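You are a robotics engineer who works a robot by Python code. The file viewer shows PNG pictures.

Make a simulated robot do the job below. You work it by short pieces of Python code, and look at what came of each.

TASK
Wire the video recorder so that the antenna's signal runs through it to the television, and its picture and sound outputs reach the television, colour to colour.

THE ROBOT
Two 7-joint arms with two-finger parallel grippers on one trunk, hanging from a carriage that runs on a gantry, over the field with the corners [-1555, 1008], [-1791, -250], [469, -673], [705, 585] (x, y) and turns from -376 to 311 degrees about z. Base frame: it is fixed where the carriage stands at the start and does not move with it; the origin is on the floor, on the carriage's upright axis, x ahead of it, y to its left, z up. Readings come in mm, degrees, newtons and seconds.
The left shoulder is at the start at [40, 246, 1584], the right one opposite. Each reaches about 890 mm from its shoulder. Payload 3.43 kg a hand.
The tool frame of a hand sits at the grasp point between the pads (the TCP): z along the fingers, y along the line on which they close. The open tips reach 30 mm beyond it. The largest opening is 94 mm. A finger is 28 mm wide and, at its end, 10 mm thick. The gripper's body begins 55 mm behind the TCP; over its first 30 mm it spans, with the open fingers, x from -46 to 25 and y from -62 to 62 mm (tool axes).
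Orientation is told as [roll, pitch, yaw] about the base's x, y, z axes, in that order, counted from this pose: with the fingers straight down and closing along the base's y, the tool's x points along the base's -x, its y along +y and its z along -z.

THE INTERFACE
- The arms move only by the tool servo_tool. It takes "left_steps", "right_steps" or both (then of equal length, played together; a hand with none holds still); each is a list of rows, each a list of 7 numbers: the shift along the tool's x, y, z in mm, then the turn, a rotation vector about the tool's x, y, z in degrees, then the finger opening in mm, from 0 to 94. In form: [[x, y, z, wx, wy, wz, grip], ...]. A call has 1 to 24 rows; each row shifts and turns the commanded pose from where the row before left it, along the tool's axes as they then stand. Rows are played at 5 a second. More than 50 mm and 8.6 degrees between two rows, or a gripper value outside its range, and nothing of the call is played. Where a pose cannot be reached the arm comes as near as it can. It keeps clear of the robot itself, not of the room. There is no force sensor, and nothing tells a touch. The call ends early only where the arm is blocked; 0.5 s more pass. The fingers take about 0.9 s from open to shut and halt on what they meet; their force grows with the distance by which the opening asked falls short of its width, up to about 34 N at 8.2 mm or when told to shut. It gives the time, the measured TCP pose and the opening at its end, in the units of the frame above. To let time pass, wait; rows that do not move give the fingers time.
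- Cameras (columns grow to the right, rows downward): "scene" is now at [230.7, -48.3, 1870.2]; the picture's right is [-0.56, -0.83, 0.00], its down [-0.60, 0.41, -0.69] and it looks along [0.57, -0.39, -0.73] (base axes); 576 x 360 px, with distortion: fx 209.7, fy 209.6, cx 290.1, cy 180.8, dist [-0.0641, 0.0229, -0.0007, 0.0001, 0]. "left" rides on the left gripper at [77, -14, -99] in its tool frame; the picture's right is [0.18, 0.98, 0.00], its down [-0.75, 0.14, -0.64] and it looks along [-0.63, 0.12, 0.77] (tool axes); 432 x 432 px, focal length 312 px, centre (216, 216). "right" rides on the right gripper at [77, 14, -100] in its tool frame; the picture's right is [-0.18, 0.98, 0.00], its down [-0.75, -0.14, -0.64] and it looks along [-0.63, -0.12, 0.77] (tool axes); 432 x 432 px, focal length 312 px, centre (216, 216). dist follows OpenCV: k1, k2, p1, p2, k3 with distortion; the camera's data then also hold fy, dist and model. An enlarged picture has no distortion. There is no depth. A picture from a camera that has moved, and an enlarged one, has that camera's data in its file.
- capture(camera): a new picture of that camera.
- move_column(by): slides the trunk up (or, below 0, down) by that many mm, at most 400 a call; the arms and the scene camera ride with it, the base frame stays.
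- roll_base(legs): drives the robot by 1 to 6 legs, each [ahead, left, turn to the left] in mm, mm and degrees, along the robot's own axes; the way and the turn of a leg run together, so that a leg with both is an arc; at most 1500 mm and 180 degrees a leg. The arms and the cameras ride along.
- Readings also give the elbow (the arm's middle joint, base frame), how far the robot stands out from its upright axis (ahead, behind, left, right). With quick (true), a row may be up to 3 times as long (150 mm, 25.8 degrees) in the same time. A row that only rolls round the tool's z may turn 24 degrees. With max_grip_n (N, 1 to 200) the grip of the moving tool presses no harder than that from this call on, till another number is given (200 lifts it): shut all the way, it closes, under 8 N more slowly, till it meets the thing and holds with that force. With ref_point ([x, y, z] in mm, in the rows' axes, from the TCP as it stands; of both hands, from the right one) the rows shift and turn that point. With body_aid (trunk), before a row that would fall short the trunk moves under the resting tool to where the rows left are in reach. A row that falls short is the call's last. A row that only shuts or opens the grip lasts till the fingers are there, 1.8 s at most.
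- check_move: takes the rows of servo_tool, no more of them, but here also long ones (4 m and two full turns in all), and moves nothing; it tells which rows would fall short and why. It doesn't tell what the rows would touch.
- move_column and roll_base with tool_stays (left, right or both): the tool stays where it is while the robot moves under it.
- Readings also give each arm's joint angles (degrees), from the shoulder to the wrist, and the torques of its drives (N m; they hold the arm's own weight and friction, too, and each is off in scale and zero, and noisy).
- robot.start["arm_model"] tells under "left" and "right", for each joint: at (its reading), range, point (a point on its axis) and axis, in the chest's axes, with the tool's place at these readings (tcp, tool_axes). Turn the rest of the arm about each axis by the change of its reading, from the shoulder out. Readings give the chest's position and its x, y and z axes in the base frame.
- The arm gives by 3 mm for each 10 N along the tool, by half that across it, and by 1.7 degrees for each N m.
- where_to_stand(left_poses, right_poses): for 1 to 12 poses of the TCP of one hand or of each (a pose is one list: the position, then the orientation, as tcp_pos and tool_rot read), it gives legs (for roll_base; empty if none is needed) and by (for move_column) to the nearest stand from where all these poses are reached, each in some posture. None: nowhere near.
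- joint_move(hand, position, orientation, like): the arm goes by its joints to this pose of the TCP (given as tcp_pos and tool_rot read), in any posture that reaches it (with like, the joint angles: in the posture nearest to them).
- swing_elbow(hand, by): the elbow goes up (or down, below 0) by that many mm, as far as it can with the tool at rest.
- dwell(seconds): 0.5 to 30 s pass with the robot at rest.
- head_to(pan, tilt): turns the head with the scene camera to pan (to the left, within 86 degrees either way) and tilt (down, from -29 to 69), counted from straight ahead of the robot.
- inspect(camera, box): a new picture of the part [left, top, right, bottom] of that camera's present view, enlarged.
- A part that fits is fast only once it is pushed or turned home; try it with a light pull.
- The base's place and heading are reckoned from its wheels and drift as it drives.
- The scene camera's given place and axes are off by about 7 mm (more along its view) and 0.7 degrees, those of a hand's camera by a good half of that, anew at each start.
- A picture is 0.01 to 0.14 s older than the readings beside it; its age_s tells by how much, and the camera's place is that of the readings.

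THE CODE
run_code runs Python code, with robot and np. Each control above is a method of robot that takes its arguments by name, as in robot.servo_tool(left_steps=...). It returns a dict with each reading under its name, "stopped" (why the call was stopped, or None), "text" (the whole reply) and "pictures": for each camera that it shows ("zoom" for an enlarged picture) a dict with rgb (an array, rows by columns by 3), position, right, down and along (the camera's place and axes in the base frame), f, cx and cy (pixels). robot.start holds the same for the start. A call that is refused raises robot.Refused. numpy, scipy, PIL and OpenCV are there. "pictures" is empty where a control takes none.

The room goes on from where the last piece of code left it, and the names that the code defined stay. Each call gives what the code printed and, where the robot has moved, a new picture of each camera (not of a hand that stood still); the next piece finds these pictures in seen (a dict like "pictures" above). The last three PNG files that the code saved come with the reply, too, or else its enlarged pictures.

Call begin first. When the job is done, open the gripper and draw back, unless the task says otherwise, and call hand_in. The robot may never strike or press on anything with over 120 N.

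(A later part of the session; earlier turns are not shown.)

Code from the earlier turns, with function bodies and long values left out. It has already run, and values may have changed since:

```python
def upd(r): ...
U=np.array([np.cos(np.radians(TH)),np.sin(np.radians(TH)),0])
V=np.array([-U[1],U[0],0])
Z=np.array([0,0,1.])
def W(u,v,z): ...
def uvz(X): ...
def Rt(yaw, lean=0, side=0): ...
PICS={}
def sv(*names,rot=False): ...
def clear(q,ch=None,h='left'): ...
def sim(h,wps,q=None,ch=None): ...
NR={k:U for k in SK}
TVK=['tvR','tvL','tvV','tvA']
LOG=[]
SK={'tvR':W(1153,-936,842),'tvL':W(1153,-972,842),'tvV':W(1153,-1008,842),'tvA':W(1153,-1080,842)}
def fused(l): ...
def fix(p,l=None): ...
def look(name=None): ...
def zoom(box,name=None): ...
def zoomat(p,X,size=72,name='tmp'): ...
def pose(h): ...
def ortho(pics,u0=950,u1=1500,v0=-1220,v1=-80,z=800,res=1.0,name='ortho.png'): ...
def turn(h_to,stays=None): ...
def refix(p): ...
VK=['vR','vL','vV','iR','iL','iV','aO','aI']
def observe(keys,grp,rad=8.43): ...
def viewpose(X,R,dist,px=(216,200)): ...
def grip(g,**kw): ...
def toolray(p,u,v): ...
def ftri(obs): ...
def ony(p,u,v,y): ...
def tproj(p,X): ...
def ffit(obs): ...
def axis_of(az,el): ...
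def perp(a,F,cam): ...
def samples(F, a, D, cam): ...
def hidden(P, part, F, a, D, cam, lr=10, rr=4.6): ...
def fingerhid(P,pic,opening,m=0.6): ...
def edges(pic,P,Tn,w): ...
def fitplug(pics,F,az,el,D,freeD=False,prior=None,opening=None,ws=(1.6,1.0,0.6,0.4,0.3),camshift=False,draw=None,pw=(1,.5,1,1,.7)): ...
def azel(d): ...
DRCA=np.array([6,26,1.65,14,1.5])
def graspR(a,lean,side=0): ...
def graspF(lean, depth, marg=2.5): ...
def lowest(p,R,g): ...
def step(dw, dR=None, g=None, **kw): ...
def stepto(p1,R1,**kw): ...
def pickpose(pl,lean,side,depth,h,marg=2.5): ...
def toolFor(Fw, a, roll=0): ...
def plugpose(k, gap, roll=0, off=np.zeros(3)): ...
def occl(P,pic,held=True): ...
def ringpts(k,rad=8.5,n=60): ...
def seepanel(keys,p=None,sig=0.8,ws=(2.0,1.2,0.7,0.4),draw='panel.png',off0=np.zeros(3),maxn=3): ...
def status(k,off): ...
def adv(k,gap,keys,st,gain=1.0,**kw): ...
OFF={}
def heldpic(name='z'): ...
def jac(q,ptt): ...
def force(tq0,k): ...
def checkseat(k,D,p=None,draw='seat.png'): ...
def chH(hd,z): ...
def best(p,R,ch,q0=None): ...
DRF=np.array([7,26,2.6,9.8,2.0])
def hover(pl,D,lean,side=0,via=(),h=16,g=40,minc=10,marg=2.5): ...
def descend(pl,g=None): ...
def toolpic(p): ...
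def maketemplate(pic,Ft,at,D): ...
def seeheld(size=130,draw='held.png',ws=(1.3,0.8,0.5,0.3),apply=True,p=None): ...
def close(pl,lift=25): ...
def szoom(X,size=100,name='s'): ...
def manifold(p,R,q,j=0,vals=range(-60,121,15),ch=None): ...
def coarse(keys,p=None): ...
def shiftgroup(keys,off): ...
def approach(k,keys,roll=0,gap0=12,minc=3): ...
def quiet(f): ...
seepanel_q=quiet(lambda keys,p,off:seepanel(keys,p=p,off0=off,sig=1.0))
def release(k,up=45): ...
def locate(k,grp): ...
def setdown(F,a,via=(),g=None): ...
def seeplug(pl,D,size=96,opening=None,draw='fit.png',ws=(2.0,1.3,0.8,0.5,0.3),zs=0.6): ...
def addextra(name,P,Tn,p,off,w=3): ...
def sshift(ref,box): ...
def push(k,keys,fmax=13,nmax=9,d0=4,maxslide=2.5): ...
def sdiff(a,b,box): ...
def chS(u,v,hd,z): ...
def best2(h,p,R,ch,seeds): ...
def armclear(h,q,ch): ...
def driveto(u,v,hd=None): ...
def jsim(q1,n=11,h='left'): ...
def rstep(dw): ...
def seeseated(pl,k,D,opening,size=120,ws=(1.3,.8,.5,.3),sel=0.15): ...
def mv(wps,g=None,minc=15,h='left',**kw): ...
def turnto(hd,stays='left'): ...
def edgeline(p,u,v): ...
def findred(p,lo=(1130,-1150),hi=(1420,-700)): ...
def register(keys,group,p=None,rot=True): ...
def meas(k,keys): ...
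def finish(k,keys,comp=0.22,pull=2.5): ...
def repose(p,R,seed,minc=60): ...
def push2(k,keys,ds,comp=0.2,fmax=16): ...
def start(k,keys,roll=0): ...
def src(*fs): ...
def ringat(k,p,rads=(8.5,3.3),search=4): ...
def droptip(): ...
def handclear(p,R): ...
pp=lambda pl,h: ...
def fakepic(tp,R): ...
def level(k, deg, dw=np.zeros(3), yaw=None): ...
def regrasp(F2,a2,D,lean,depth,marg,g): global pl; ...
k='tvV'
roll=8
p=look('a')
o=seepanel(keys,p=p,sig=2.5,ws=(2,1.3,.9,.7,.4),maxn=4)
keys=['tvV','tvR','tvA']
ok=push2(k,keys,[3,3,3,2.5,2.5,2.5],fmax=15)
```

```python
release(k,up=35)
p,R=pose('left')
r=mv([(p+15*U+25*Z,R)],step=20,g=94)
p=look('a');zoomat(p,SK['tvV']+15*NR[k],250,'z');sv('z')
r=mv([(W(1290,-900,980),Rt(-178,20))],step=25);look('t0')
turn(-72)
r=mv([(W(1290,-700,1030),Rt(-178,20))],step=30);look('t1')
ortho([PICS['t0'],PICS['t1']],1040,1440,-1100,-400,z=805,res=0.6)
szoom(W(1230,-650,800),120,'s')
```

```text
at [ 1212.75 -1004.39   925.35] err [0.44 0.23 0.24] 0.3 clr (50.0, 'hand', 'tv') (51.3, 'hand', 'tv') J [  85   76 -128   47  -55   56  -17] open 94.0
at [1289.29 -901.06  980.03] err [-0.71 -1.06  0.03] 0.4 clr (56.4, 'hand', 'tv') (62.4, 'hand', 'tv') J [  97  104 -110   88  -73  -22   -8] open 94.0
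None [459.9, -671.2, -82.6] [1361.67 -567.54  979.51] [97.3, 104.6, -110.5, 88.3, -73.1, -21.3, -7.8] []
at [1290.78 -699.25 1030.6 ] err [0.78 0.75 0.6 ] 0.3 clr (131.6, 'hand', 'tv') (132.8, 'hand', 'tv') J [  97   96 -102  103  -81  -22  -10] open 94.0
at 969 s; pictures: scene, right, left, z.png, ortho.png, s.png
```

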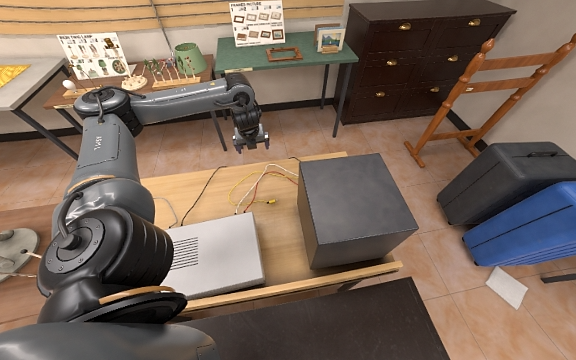

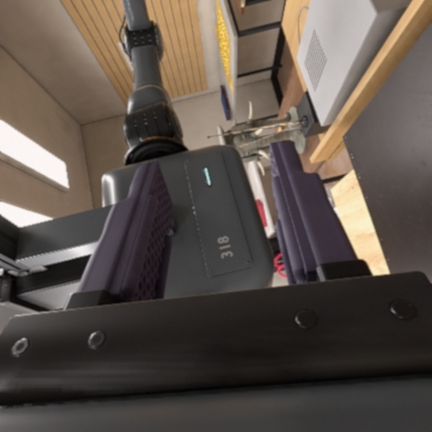

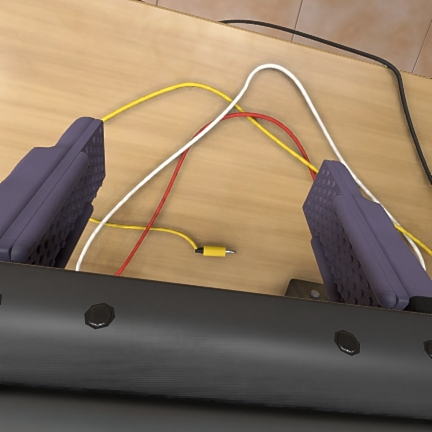

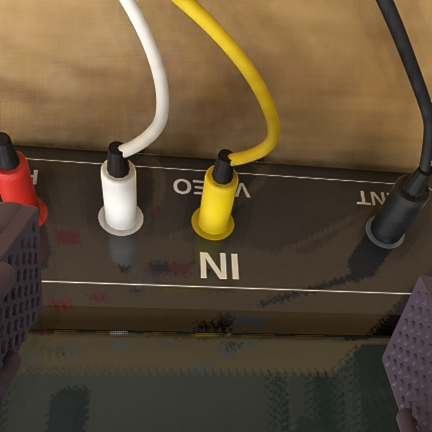

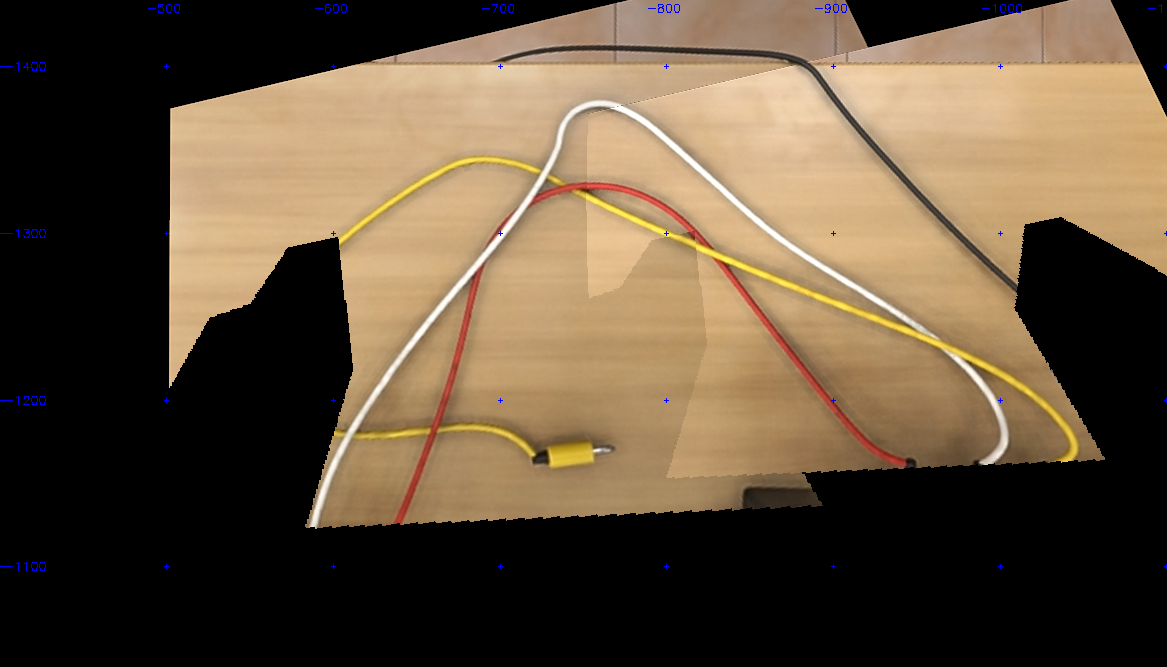

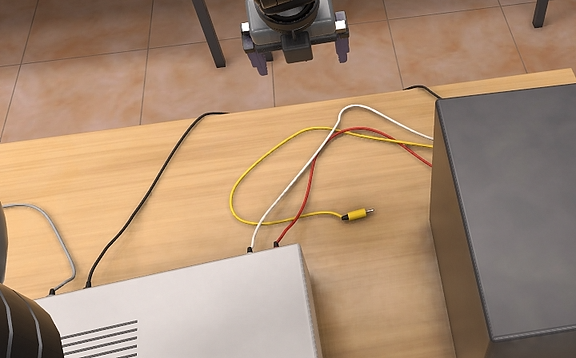

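```python
pl=dict(F=W(1169,-755,806.4),a=axis_of(-86,0))
pa,Ra=pickpose(pl,16,0,5.4,140,2.5)
pl=hover(pl,DRCA,16,side=0,via=[(pa+50*U+30*V,Ra)],g=32,marg=2.5,h=18)
if pl and pl['inl']>0.7:
    pl=descend(pl,g=20)
    p,R=fused(LOG[-1]);print('lowest',lowest(p,R,20))
```

```text
clearance at grasp ((23.7, 'hand', 'vcr'), np.float64(0.0), array([  87.95,   88.25, -134.85,  103.08,  -27.7 ,   -8.33,   84.33]))
at [1166.56 -732.03  850.27] err [-0.75 -1.2  -1.43] 0.5 clr (28.7, 'hand', 'vcr') (29.0, 'hand', 'vcr') J [  88   90 -132  104  -31   -8   84] open 32.4
plug [1170.95 -754.35  806.39] az -82.4 el -0.2 n 56 inl 0.96 tool [-9.8   2.83 48.35] [-0.96  0.07  0.28]
step [  0.92   1.29 -12.42] [ 0.15 -0.31  3.8 ]
plug [1170.92 -754.62  806.48] az -82.4 el -0.2 n 54 inl 0.98 tool [-14.06   0.26  37.9 ] [-0.96 -0.    0.28]
step [ 0.38  0.3  -5.24] [ 0.04  0.2  -0.1 ]
plug [1171.09 -754.51  806.48] az -82.4 el -0.2 n 54 inl 0.96 tool [-15.61   0.17  32.59] [-0.96 -0.    0.28]
want (array([-15.76,   0.  ,  32.92]), array([-0.96,  0.  ,  0.28]))
lowest 0.4234351477216478
at 978 s; pictures: scene, left, fit.png
```

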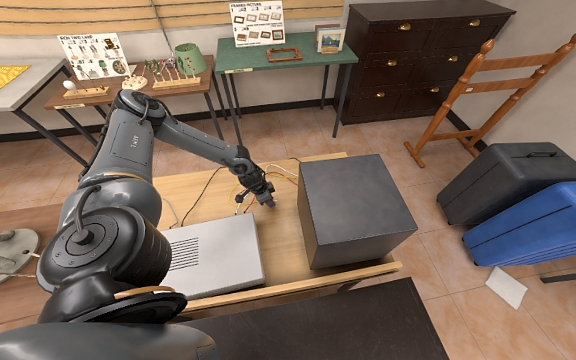

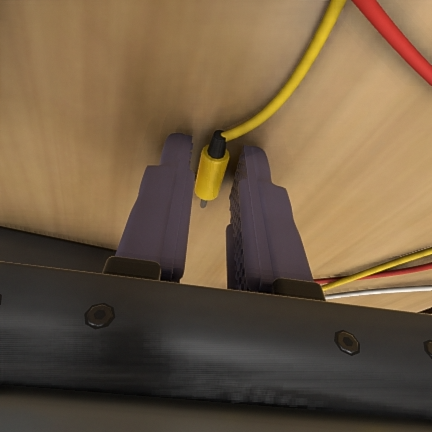

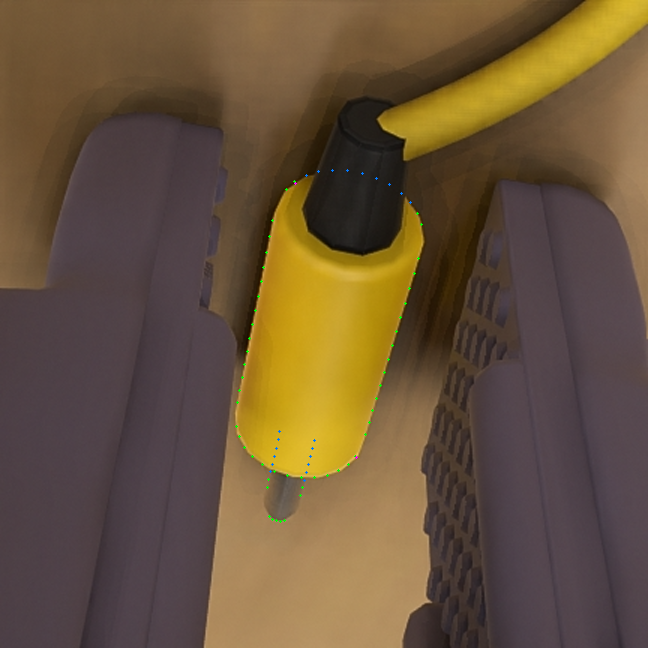

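```python
close(pl,lift=15)
wps=[toolFor(W(1205,-790,835),axis_of(-85,0)),toolFor(W(1235,-850,850),axis_of(-100,0)),toolFor(W(1225,-830,865),axis_of(-140,0)),toolFor(W(1195,-770,875),axis_of(-175,0))]
print(sim('left',wps))
r=mv(wps,step=12,ang=5)
szoom(W(1230,-680,800),90,'s')
```

```text
opening 10.3
  held shift [-0.01  0.03 -0.1  -0.14  0.08] tip [-29.09   0.23  36.28] n 39 inl 0.95 open 10.3
  held shift [ 0.06 -0.07 -0.18 -0.06 -0.45] tip [-29.01  -0.17  36.25] n 39 inl 0.87 open 10.3
((33.8, 'hand', 'tv'), np.float64(0.0), array([ 105.68,   71.12, -146.  ,   79.68,  -50.67,   27.74,   -2.29]))
at [1219.67 -765.47  903.69] err [0.9  2.26 1.84] 0.2 clr (33.8, 'hand', 'tv') (66.5, 'hand', 'tv') J [  91   76 -122   78  -62   22   -9] open 10.3
at 988 s; pictures: scene, left, held.png, s.png
```

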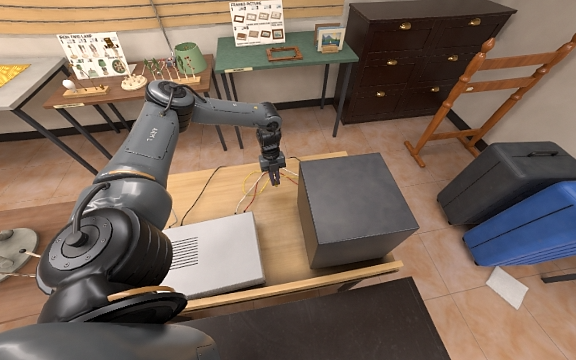

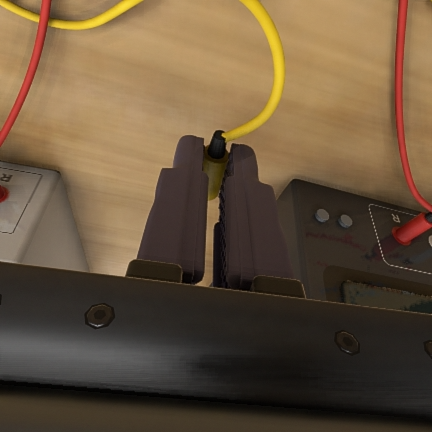

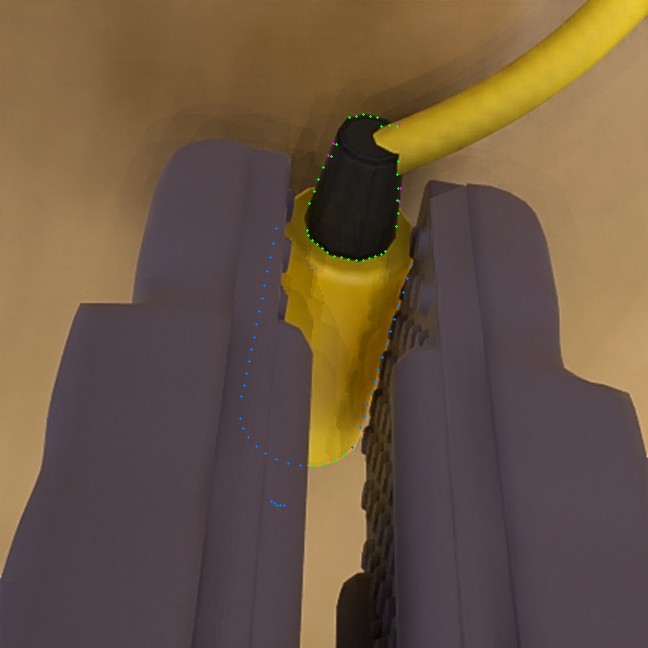

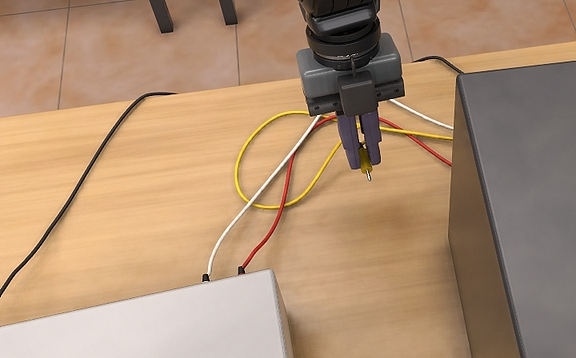

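```python
k='vV'
wps=[toolFor(W(1185,-680,882),axis_of(-176,0)),toolFor(W(1175,-545,875),axis_of(-176,0)),plugpose(k,36,0,12*V+12*Z)]
print(sim('left',wps),sim('left',wps+[plugpose(k,-14,0)]))
r=mv(wps,step=12,ang=5)
p=look('a');seeheld(p=p);sv('a')
print([(kk,round(occl(ringpts(kk)[0],p).mean(),2)) for kk in VK])
szoom(W(1230,-680,800),90,'s')
```

```text
((63.8, 'hand', 'vcr'), np.float64(0.0), array([  88.99,  109.94, -125.14,  101.22,  -61.01,    8.35,  -24.66])) ((29.7, 'hand', 'vcr'), np.float64(0.0), array([  89.56,  110.  , -129.4 ,  109.61,  -56.81,    2.97,  -18.  ]))
at [1159.61 -541.31  875.51] err [-1.19 -0.48 -0.04] 0.2 clr (63.8, 'hand', 'vcr') (63.5, 'hand', 'vcr') J [  88  110 -125  102  -61    8  -24] open 10.2
  held shift [ 0.04  0.04 -0.15 -0.13 -0.02] tip [-29.04   0.18  36.25] n 39 inl 0.85 open 10.2
[('vR', np.float64(0.3)), ('vL', np.float64(1.0)), ('vV', np.float64(0.73)), ('iR', np.float64(0.37)), ('iL', np.float64(0.0)), ('iV', np.float64(0.3)), ('aO', np.float64(1.0)), ('aI', np.float64(1.0))]
at 993 s; pictures: scene, left, held.png, a.png, s.png
```

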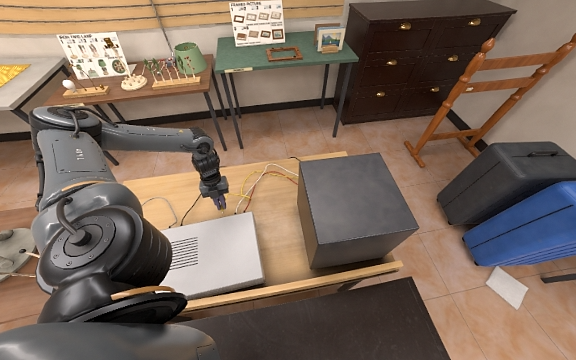

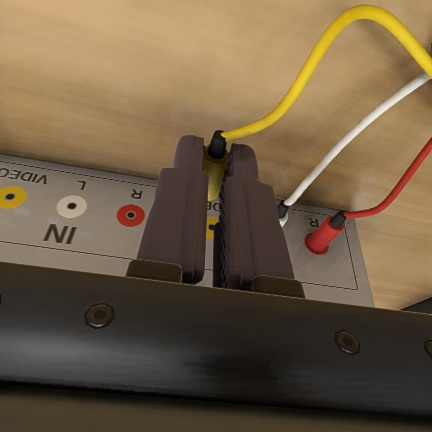

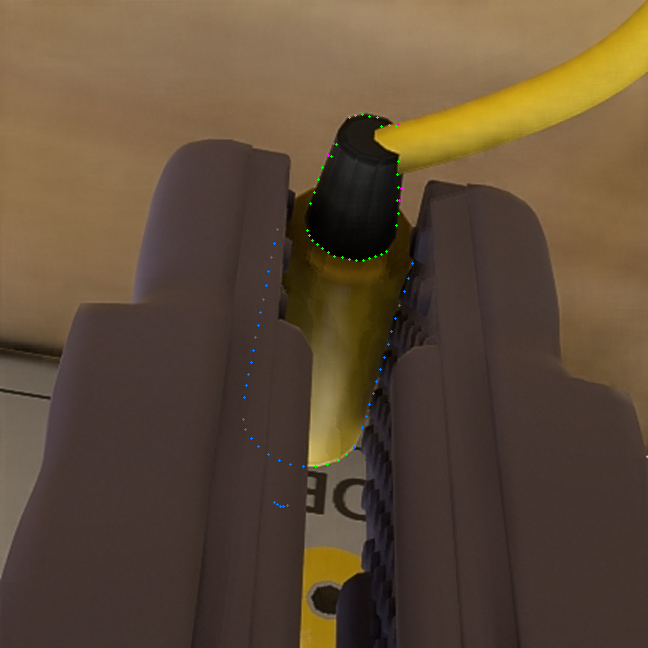

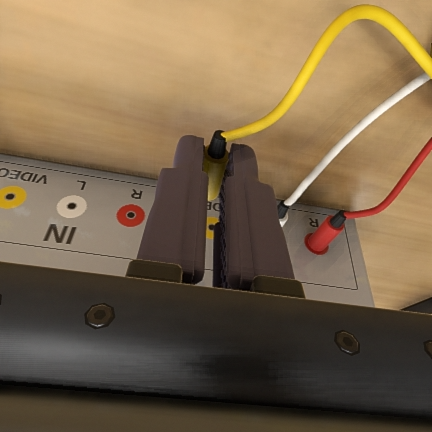

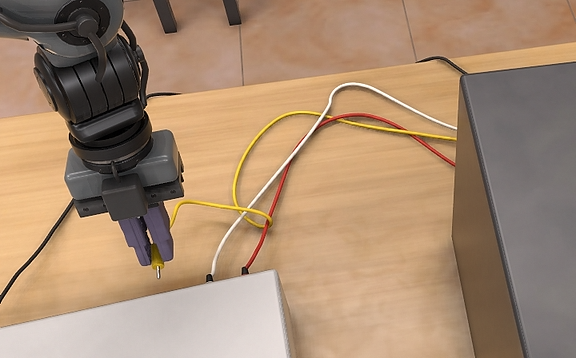

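```python
keys=['vV','iR','iL','vR']
o=seepanel(keys,p=p,sig=3,ws=(4,2.5,1.3,.9,.7,.4),maxn=4,draw='panel0.png')
for kk in VK: SK[kk]=SK[kk]+o;OFF[kk]=np.zeros(3)
r=mv([plugpose(k,20,0)],step=10,ang=4)
p=look()
o=seepanel(keys,p=p,sig=2,ws=(2,1.3,.9,.7,.4),maxn=4)
for kk in keys: print(kk,uvz(seepanel_q([kk],p,o) if False else o))
for kk in VK: SK[kk]=SK[kk]+o
```

```text
panel [('vV', 12), ('iR', 40), ('iL', 60), ('vR', 41)] off [-0.41  0.79  0.08] inl 0.96 sd [0.05 0.02 0.03]
at [1145.65 -554.09  864.54] err [ 1.24 -1.07  0.88] 0.4 clr (45.1, 'hand', 'vcr') (45.9, 'hand', 'vcr') J [  86  108 -126  104  -57    7  -21] open 10.2
panel [('vV', 18), ('iR', 60), ('iL', 60), ('vR', 41)] off [ 0.69 -0.74  0.53] inl 0.89 sd [0.04 0.02 0.03]
vV [ 0.69 -0.74  0.53]
iR [ 0.69 -0.74  0.53]
iL [ 0.69 -0.74  0.53]
vR [ 0.69 -0.74  0.53]
at 995 s; pictures: scene, left, panel0.png, panel.png
```

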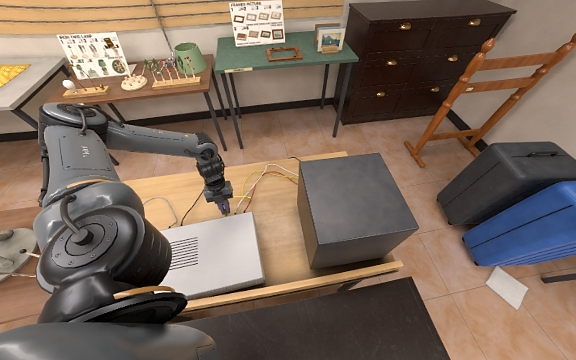

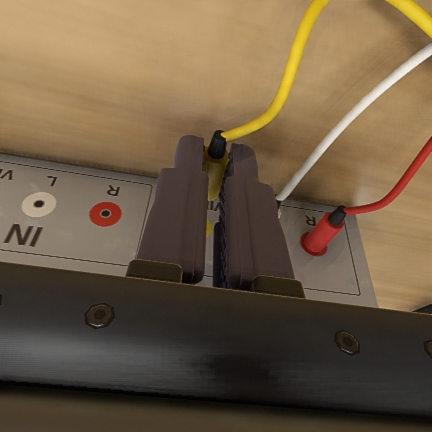

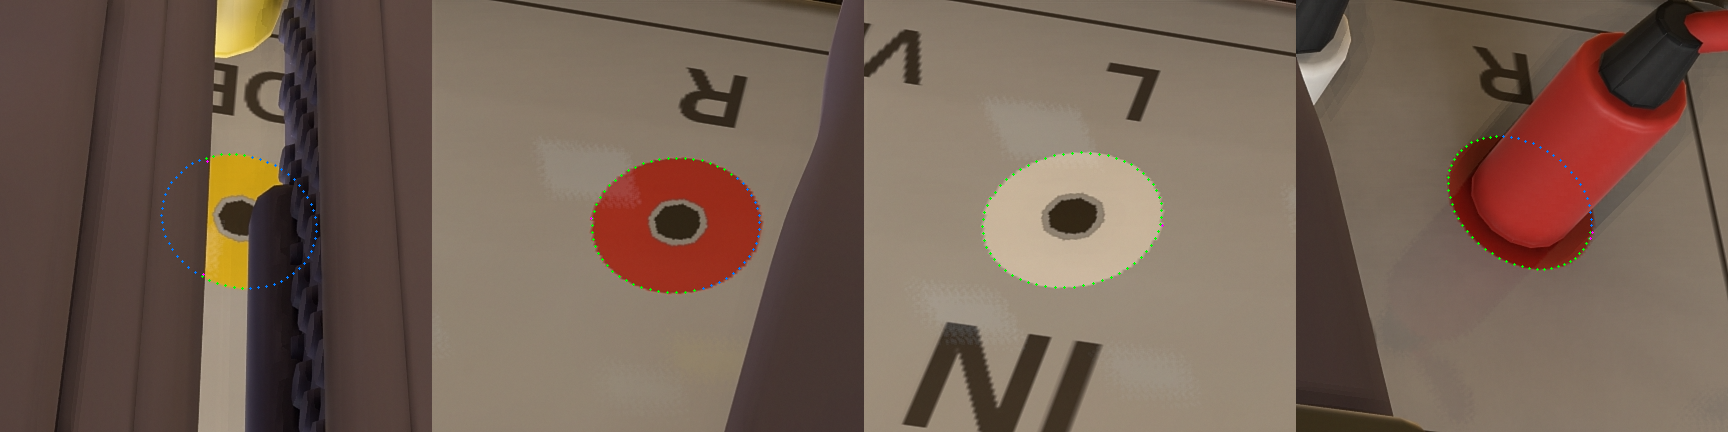

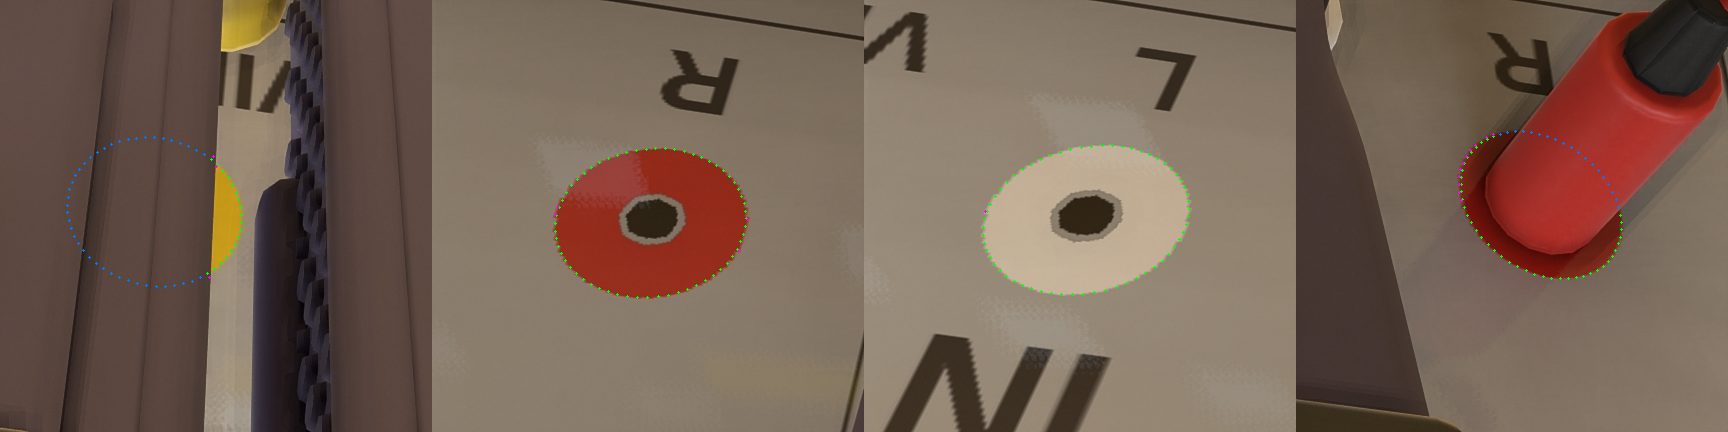

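```python
keys=['vV','iR','vR'];roll=0
droptip()
ok=start(k,keys,roll);print(ok)
if ok: ok=push2(k,keys,[4,4,4,4],fmax=9)
print(ok)
```

```text
at [1137.43 -553.89  863.12] err [ 0.31  0.38 -1.07] 0.5 clr (42.0, 'hand', 'vcr') (41.5, 'hand', 'vcr') J [  86  108 -127  105  -56    7  -20] open 10.2
panel [('vV', 20), ('iR', 60), ('vR', 42)] off [-0.04 -0.06 -0.68] inl 0.92 sd [0.06 0.02 0.04]
  tip gap/side/up [11.89 -0.5  -0.08] axis side/up deg -0.3 0.4
step [-7.07 -0.3   0.34] [ 0.25 -0.42 -0.31]
panel [('vV', 9), ('iR', 60), ('vR', 42)] off [-0.1   0.57 -0.74] inl 0.94 sd [0.06 0.02 0.04]
  tip gap/side/up [ 4.11  1.61 -0.76] axis side/up deg 0.2 -0.3
panel [('vV', 8), ('iR', 60), ('vR', 42)] off [ 0.03  0.16 -0.48] inl 0.92 sd [0.06 0.02 0.04]
  tip gap/side/up [ 2.6  -0.14  0.18] axis side/up deg 0.2 -0.3
  tq [1.45, 1.19, 7.18, 0.41, -0.21, 0.4, -0.05] open 10.2
  held shift [-0.    0.07 -0.07 -0.13  0.01] tip [-29.08   0.22  36.32] n 39 inl 0.85 open 10.2
cmd 2.6 tip [ 2.56 -0.42 -0.03] tilt [-0.2 -0.4] F [-0.2 -0.3  0.6] slip [-0.01  0.13 -0.02  0.04  0.37] off [-0.02  0.12 -0.47]
True
cmd -1.4 tip [-1.14 -0.38 -0.5 ] tilt [-0.1  0. ] F [ 0.1 -0.2 -0.6] slip [-0.01  0.12 -0.02 -0.03  0.27] off [-0.4   0.51 -0.56]
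cmd -5.4 tip [-4.16 -0.14 -0.46] tilt [0.2 0. ] F [ 2.  -1.5  2.1] slip [ 0.02  0.08 -0.1  -0.13  0.04] off [-0.4   0.66 -0.97]
cmd -9.4 tip [-7.39 -0.16 -0.48] tilt [0.  0.2] F [ 2.5 -0.2  1.3] slip [-0.01  0.09 -0.05 -0.13  0.08] off [-1.31  0.75 -0.91]
cmd -13.4 tip [-8.85 -0.15 -0.45] tilt [0.  0.6] F [ 5.7 -0.2  2.7] slip [-0.02  0.09 -0.04 -0.14  0.03] off [-0.54  0.6  -0.68]
False
at 1004 s; pictures: scene, left, panel.png, held.png
```

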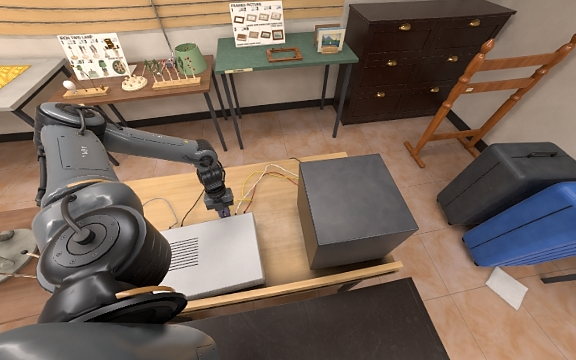

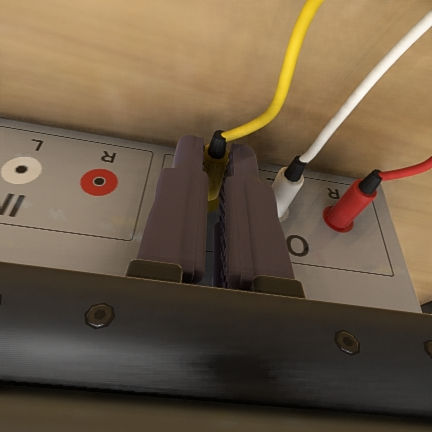

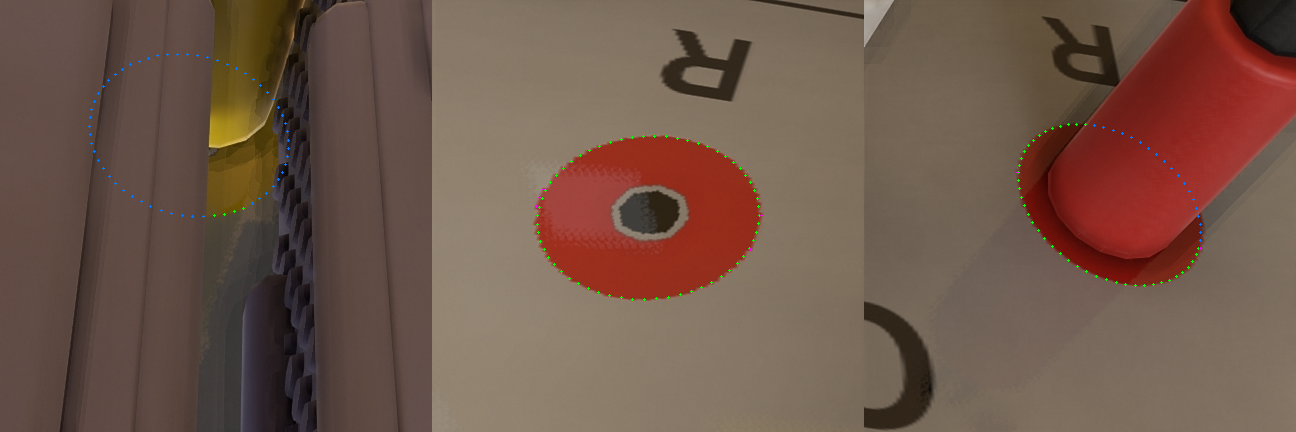

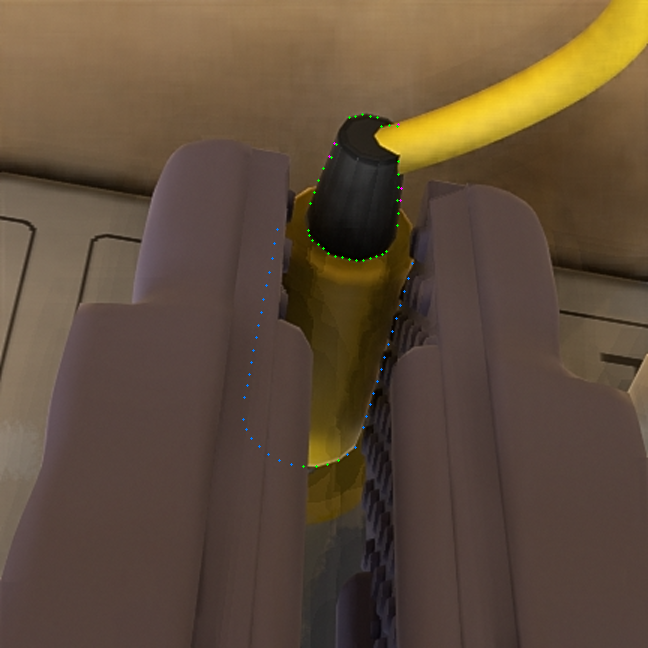

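```python
ok=push2(k,keys,[3,3,3,2.5,2.5,2.5],fmax=14);print(ok)
if ok:
    fin=finish(k,keys);print('holds',fin)
```

```text
cmd -16.4 tip [-10.22  -0.02  -0.47] tilt [-0.2 -0.2] F [ 9.1 -0.2  5.6] slip [ 0.02  0.16 -0.07  0.17  0.06] off [-0.29  0.21  0.41]
cmd -19.4 tip [-14.6   -0.12  -0.48] tilt [-0.   0.5] F [ 8.5 -0.5  5.1] slip [-0.01  0.18  0.01  0.42  0.24] off [-0.67 -0.07 -0.26]
cmd -22.4 tip [-14.59  -0.03  -0.36] tilt [-0.1  0.6] F [12.8 -0.2  3.1] slip [ 0.03  0.15 -0.06  0.47  0.12] off [-0.97  0.21 -0.24]
home
True
cmd -13.7 tip [-14.65  -0.12  -0.5 ] tilt [-0.3 -0.1] F [-1.5  1.4  2.4] slip [-0.01  0.17  0.01  0.53  0.24] off [-0.57  0.32 -0.73]
cmd -12.2 tip [-14.62  -0.06  -0.53] tilt [ 0.1 -0.4] F [-3.4  1.3  0.8] slip [ 0.01  0.17 -0.02  0.54  0.21] off [-0.55 -0.39 -0.36]
holds True
at 1009 s; pictures: scene, left, panel.png, held.png
```

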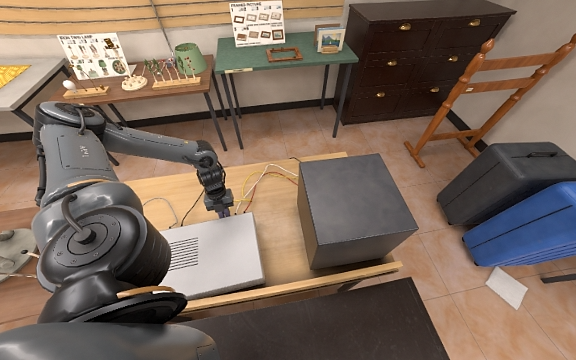

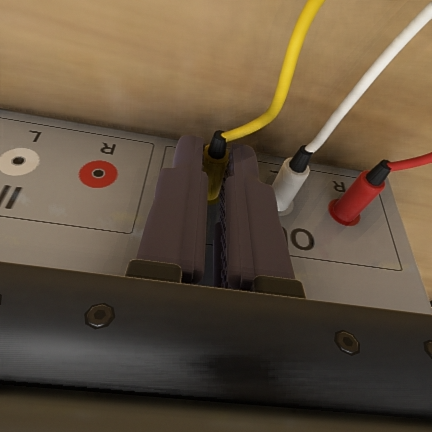

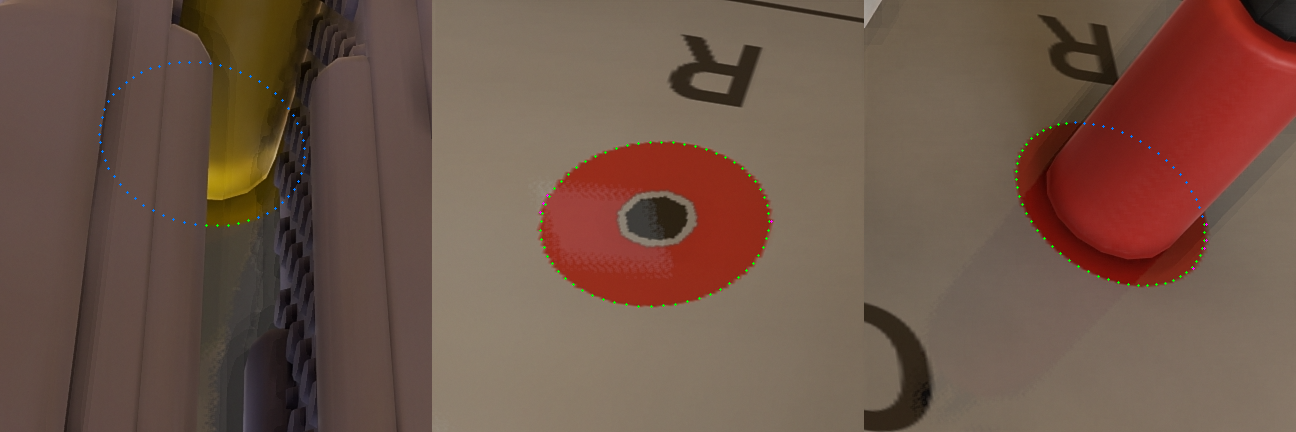

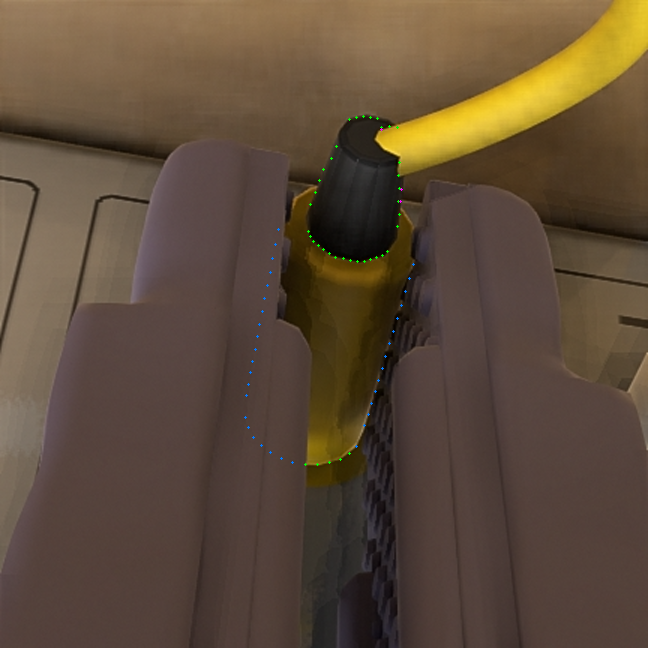

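```python
release(k,up=35)
p,R=pose('left')
r=mv([(p+15*U+25*Z,R),(W(1175,-590,925),Rt(-176,16))],step=20,g=94)
p=look('a');zoomat(p,SK['vL']+12*NR[k],220,'z1');sv('z1')
for kk in ('vV','vL','vR'): checkseat(kk,DRCA,p,draw=None)
wps=[(W(1185,-520,950),Rt(-176,16)),(W(1170,-380,930),Rt(-176,16))]
print(sim('left',wps))
r=mv(wps,step=25,minc=50)
if r:
    p=look('a');zoomat(p,(SK['aO']+SK['aI'])/2+12*NR[k],170,'z2');sv('z2','a')
    for kk in ('aO','aI'): checkseat(kk,DRF,p,draw=None)
```

```text
at [1173.95 -589.32  926.42] err [-1.05  0.68  1.42] 0.3 clr (77.7, 'hand', 'vcr') (78.9, 'hand', 'vcr') J [  78  112 -111  124  -57  -29   -7] open 93.9
vV barrel gap/side/up [-2.51  1.24 -2.59] az err -0.2 el 0.4 inl 1.00
vL barrel gap/side/up [-1.35  1.   -1.41] az err 0.1 el -2.5 inl 0.98
vR barrel gap/side/up [-1.88  0.89 -1.68] az err 0.1 el 1.1 inl 0.91
((81.6, 'hand', 'vcr'), np.float64(0.0), array([  74.54,  145.22, -120.56,  121.08,  -36.87,  -17.99,  -47.26]))
at [1169.   -380.18  931.63] err [-1.   -0.18  1.63] 0.4 clr (81.6, 'hand', 'vcr') (83.7, 'hand', 'vcr') J [  63  140 -120  122  -27  -16  -42] open 93.9
aO barrel gap/side/up [-3.6   0.09 -1.05] az err -0.8 el 13.8 inl 0.72
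aI barrel gap/side/up [-2.56  0.52 -1.83] az err -0.1 el 0.3 inl 0.96
at 1019 s; pictures: scene, right, left, z1.png, z2.png, a.png
```

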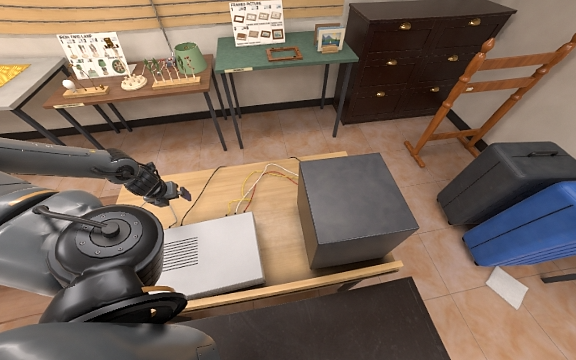

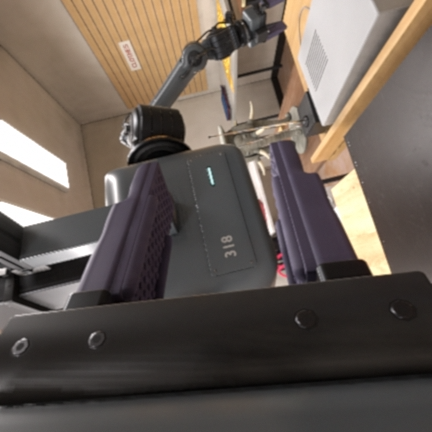

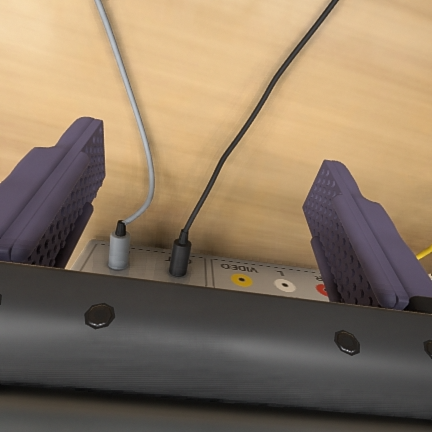

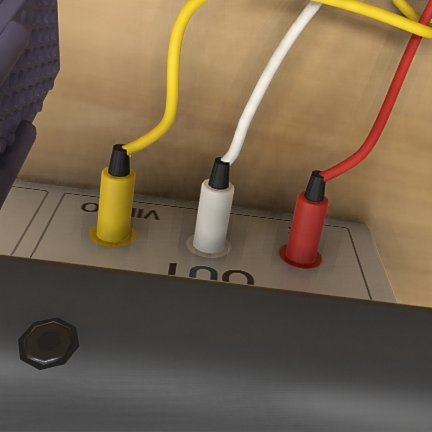

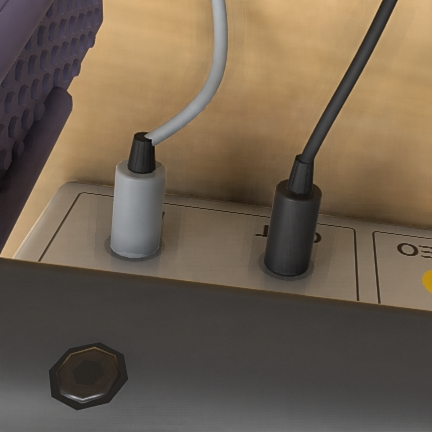

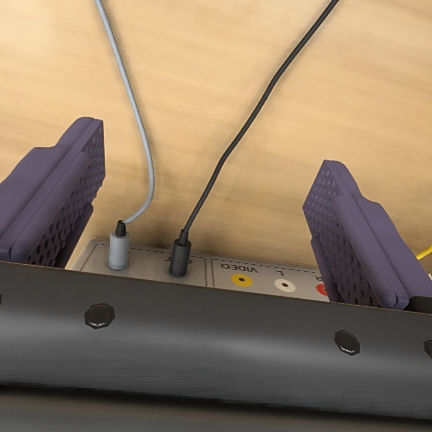

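```python
wps=[(W(1180,-370,960),Rt(-190,20)),(W(1160,-320,950),Rt(-212,25))]
print(sim('left',wps))
r=mv(wps,step=25,minc=60)
if r:
    p=look('a');zoomat(p,SK['ant']+12*NR['ant'],100,'z2');sv('z2','a')
```

```text
((79.9, 'fore', 'rod'), np.float64(0.0), array([  55.99,  146.  , -130.53,  122.94,   -4.52,  -16.28,  -88.92]))
at [1159.55 -318.92  948.55] err [-0.45  1.08 -1.45] 0.3 clr (79.9, 'fore', 'rod') (81.5, 'hand', 'vcr') J [  38  133 -132  123   14  -17  -80] open 93.9
at 1021 s; pictures: scene, left, z2.png, a.png
```

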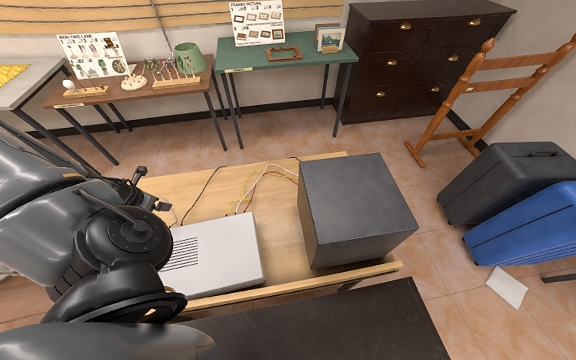

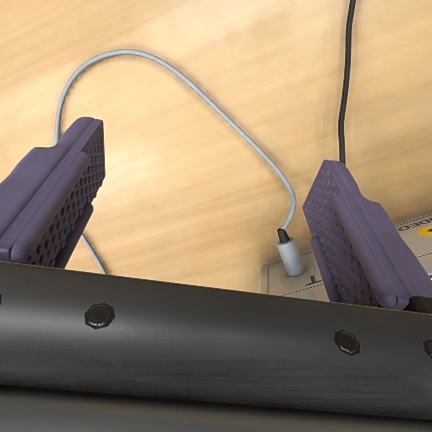

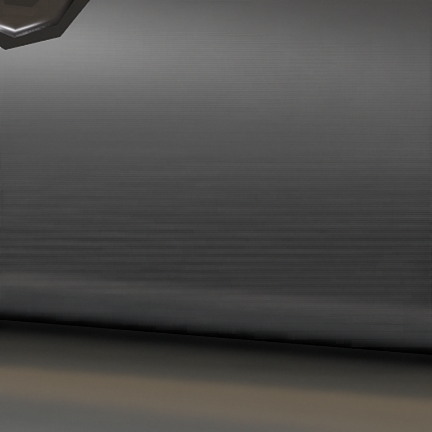

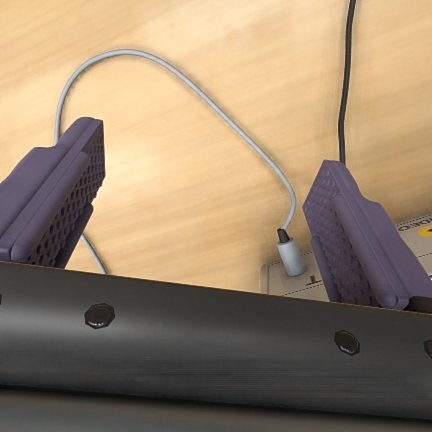

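```python
wps=[(W(1170,-325,950),Rt(-215,-6))]
fp=fakepic(*wps[0]);print(occl(ringpts('ant')[0],fp).mean(),sim('left',wps))
r=mv(wps,step=25,minc=60)
if r:
    p=look('a');zoomat(p,SK['ant']+12*NR['ant'],90,'z2');sv('z2')
```

```text
0.8666666666666667 ((100.8, 'hand', 'vcr'), np.float64(0.0), array([  24.96,  126.78, -111.45,  108.13,  -10.99,   19.97,  -68.66]))
at [1171.31 -324.98  950.41] err [1.31 0.02 0.41] 0.3 clr (100.8, 'hand', 'vcr') (120.9, 'hand', 'vcr') J [  24  126 -111  108  -10   21  -68] open 93.9
at 1023 s; pictures: scene, left, z2.png
```

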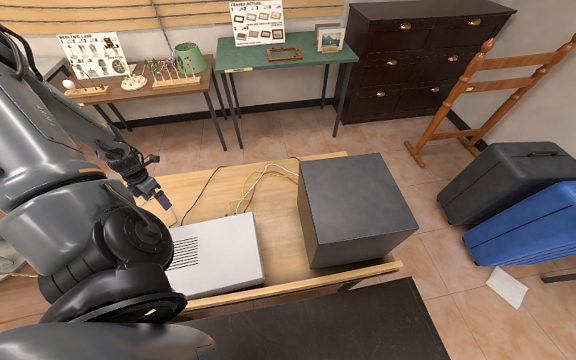

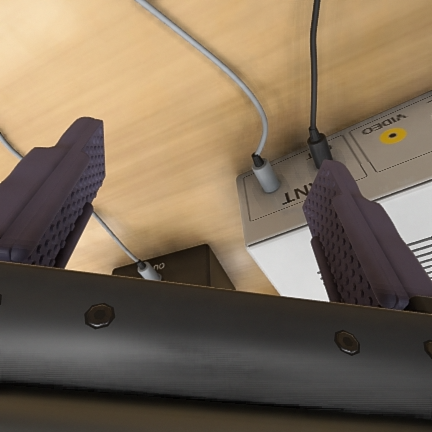

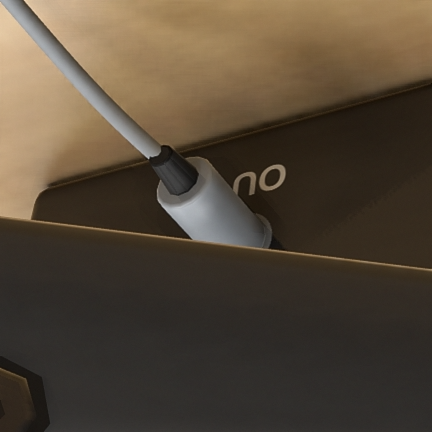

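```python
r=mv([(W(1170,-325,950),Rt(-215,-14))],step=25,minc=60)
if r:
    p=look('a');zoomat(p,SK['ant']+12*NR['ant'],72,'z1');sv('z1')
wps=[(W(1220,-420,1000),Rt(-190,5)),(W(1270,-620,1040),Rt(-180,10)),(W(1290,-830,1010),Rt(-150,0))]
for i in range(3): print(sim('left',wps[:i+1]))
r=mv(wps,step=30,minc=50)
if r:
    p=look('a');zoomat(p,(SK['tvL']+SK['tvV'])/2-15*V+12*NR['tvV'],170,'z2');sv('z2')
```

```text
at [1168.34 -325.62  950.51] err [-1.66 -0.62  0.51] 0.2 clr (127.8, 'hand', 'vcr') (128.2, 'hand', 'vcr') J [  21  124 -108  103  -14   30  -68] open 93.9
((151.7, 'hand', 'vcr'), np.float64(0.0), array([ 25.79, 133.15, -93.05, 116.43, -22.08,   9.96, -36.15]))
((151.7, 'hand', 'vcr'), np.float64(0.0), array([ 18.  , 119.52, -51.93, 111.34, -49.89,   5.72,  -8.75]))
((90.5, 'hand', 'tv'), np.float64(0.0), array([-52.71, 123.57,  13.93,  77.1 , -50.61,  28.15,  29.37]))
at [1291.48 -828.47 1010.29] err [1.48 1.53 0.29] 0.3 clr (90.5, 'hand', 'tv') (92.4, 'hand', 'tv') J [-55 120  21  75 -56  26  25] open 93.9
at 1030 s; pictures: scene, left, z1.png, z2.png
```

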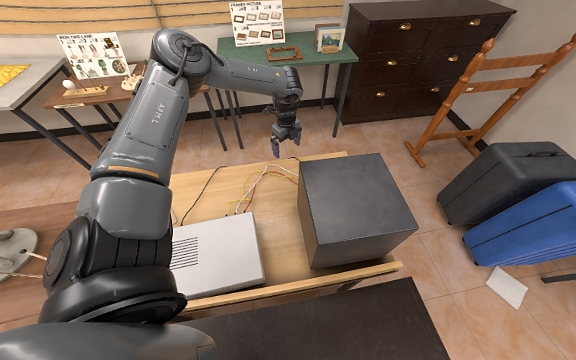

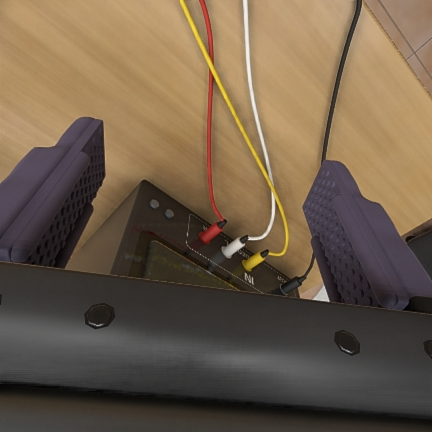

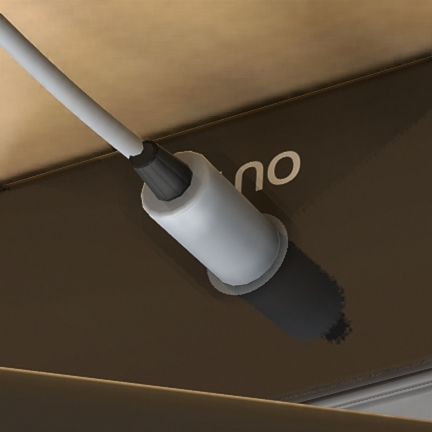

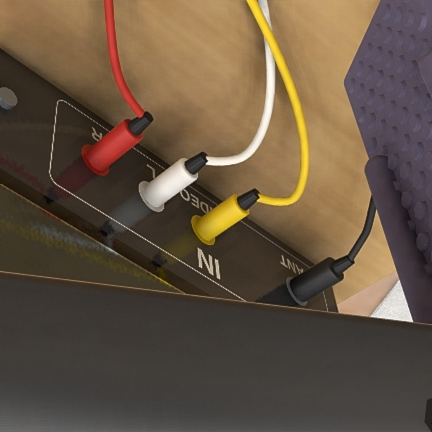

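```python
r=upd(robot.move_column(by=220));print(r['stopped'],r['chest position'],uvz(pose('left')[0]))
r=upd(robot.dwell(seconds=5))
print(r['left_opening'],r['right_opening'],clear(r['left_joint angles']),clear(r['right_joint angles'],None,'right'))
szoom(W(1180,-600,800),130,'s')
p=look('a');zoomat(p,SK['tvL']+12*NR['tvV'],130,'z2');sv('z2')
```

```text
None [459.2, -667.8, 1538.4] [1292.5  -829.05 1229.4 ]
93.9 50.2 (256.1, 'hand', 'tv') (513.1, 'hand', 'tv')
at 1039 s; pictures: scene, right, left, s.png, z2.png
```

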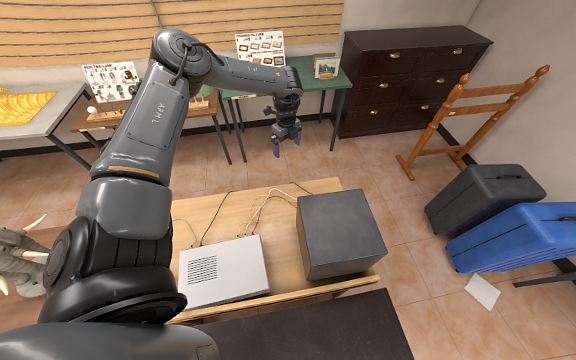

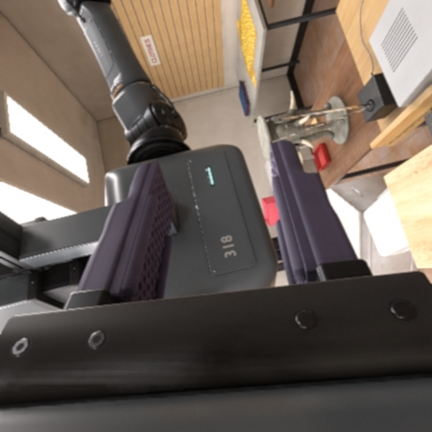

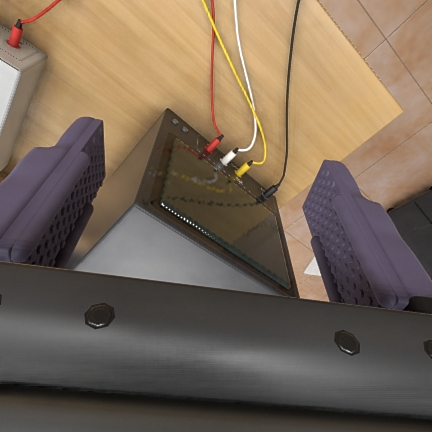

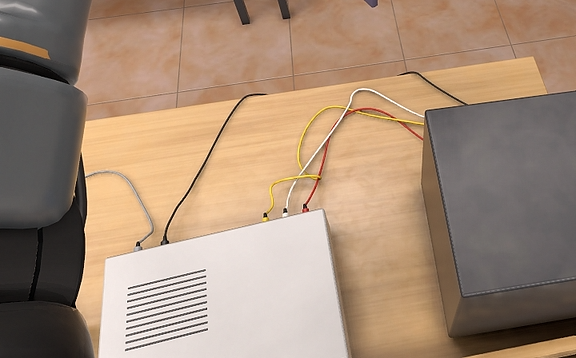

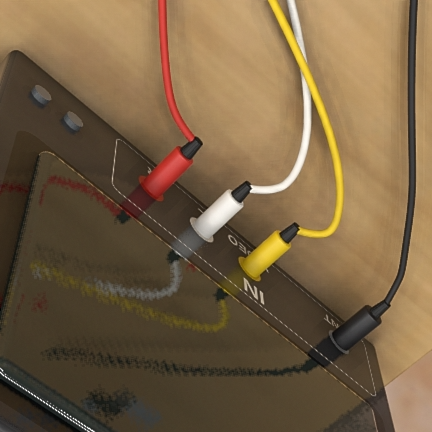

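Request:
hand_in()

```text
Handed in.
```

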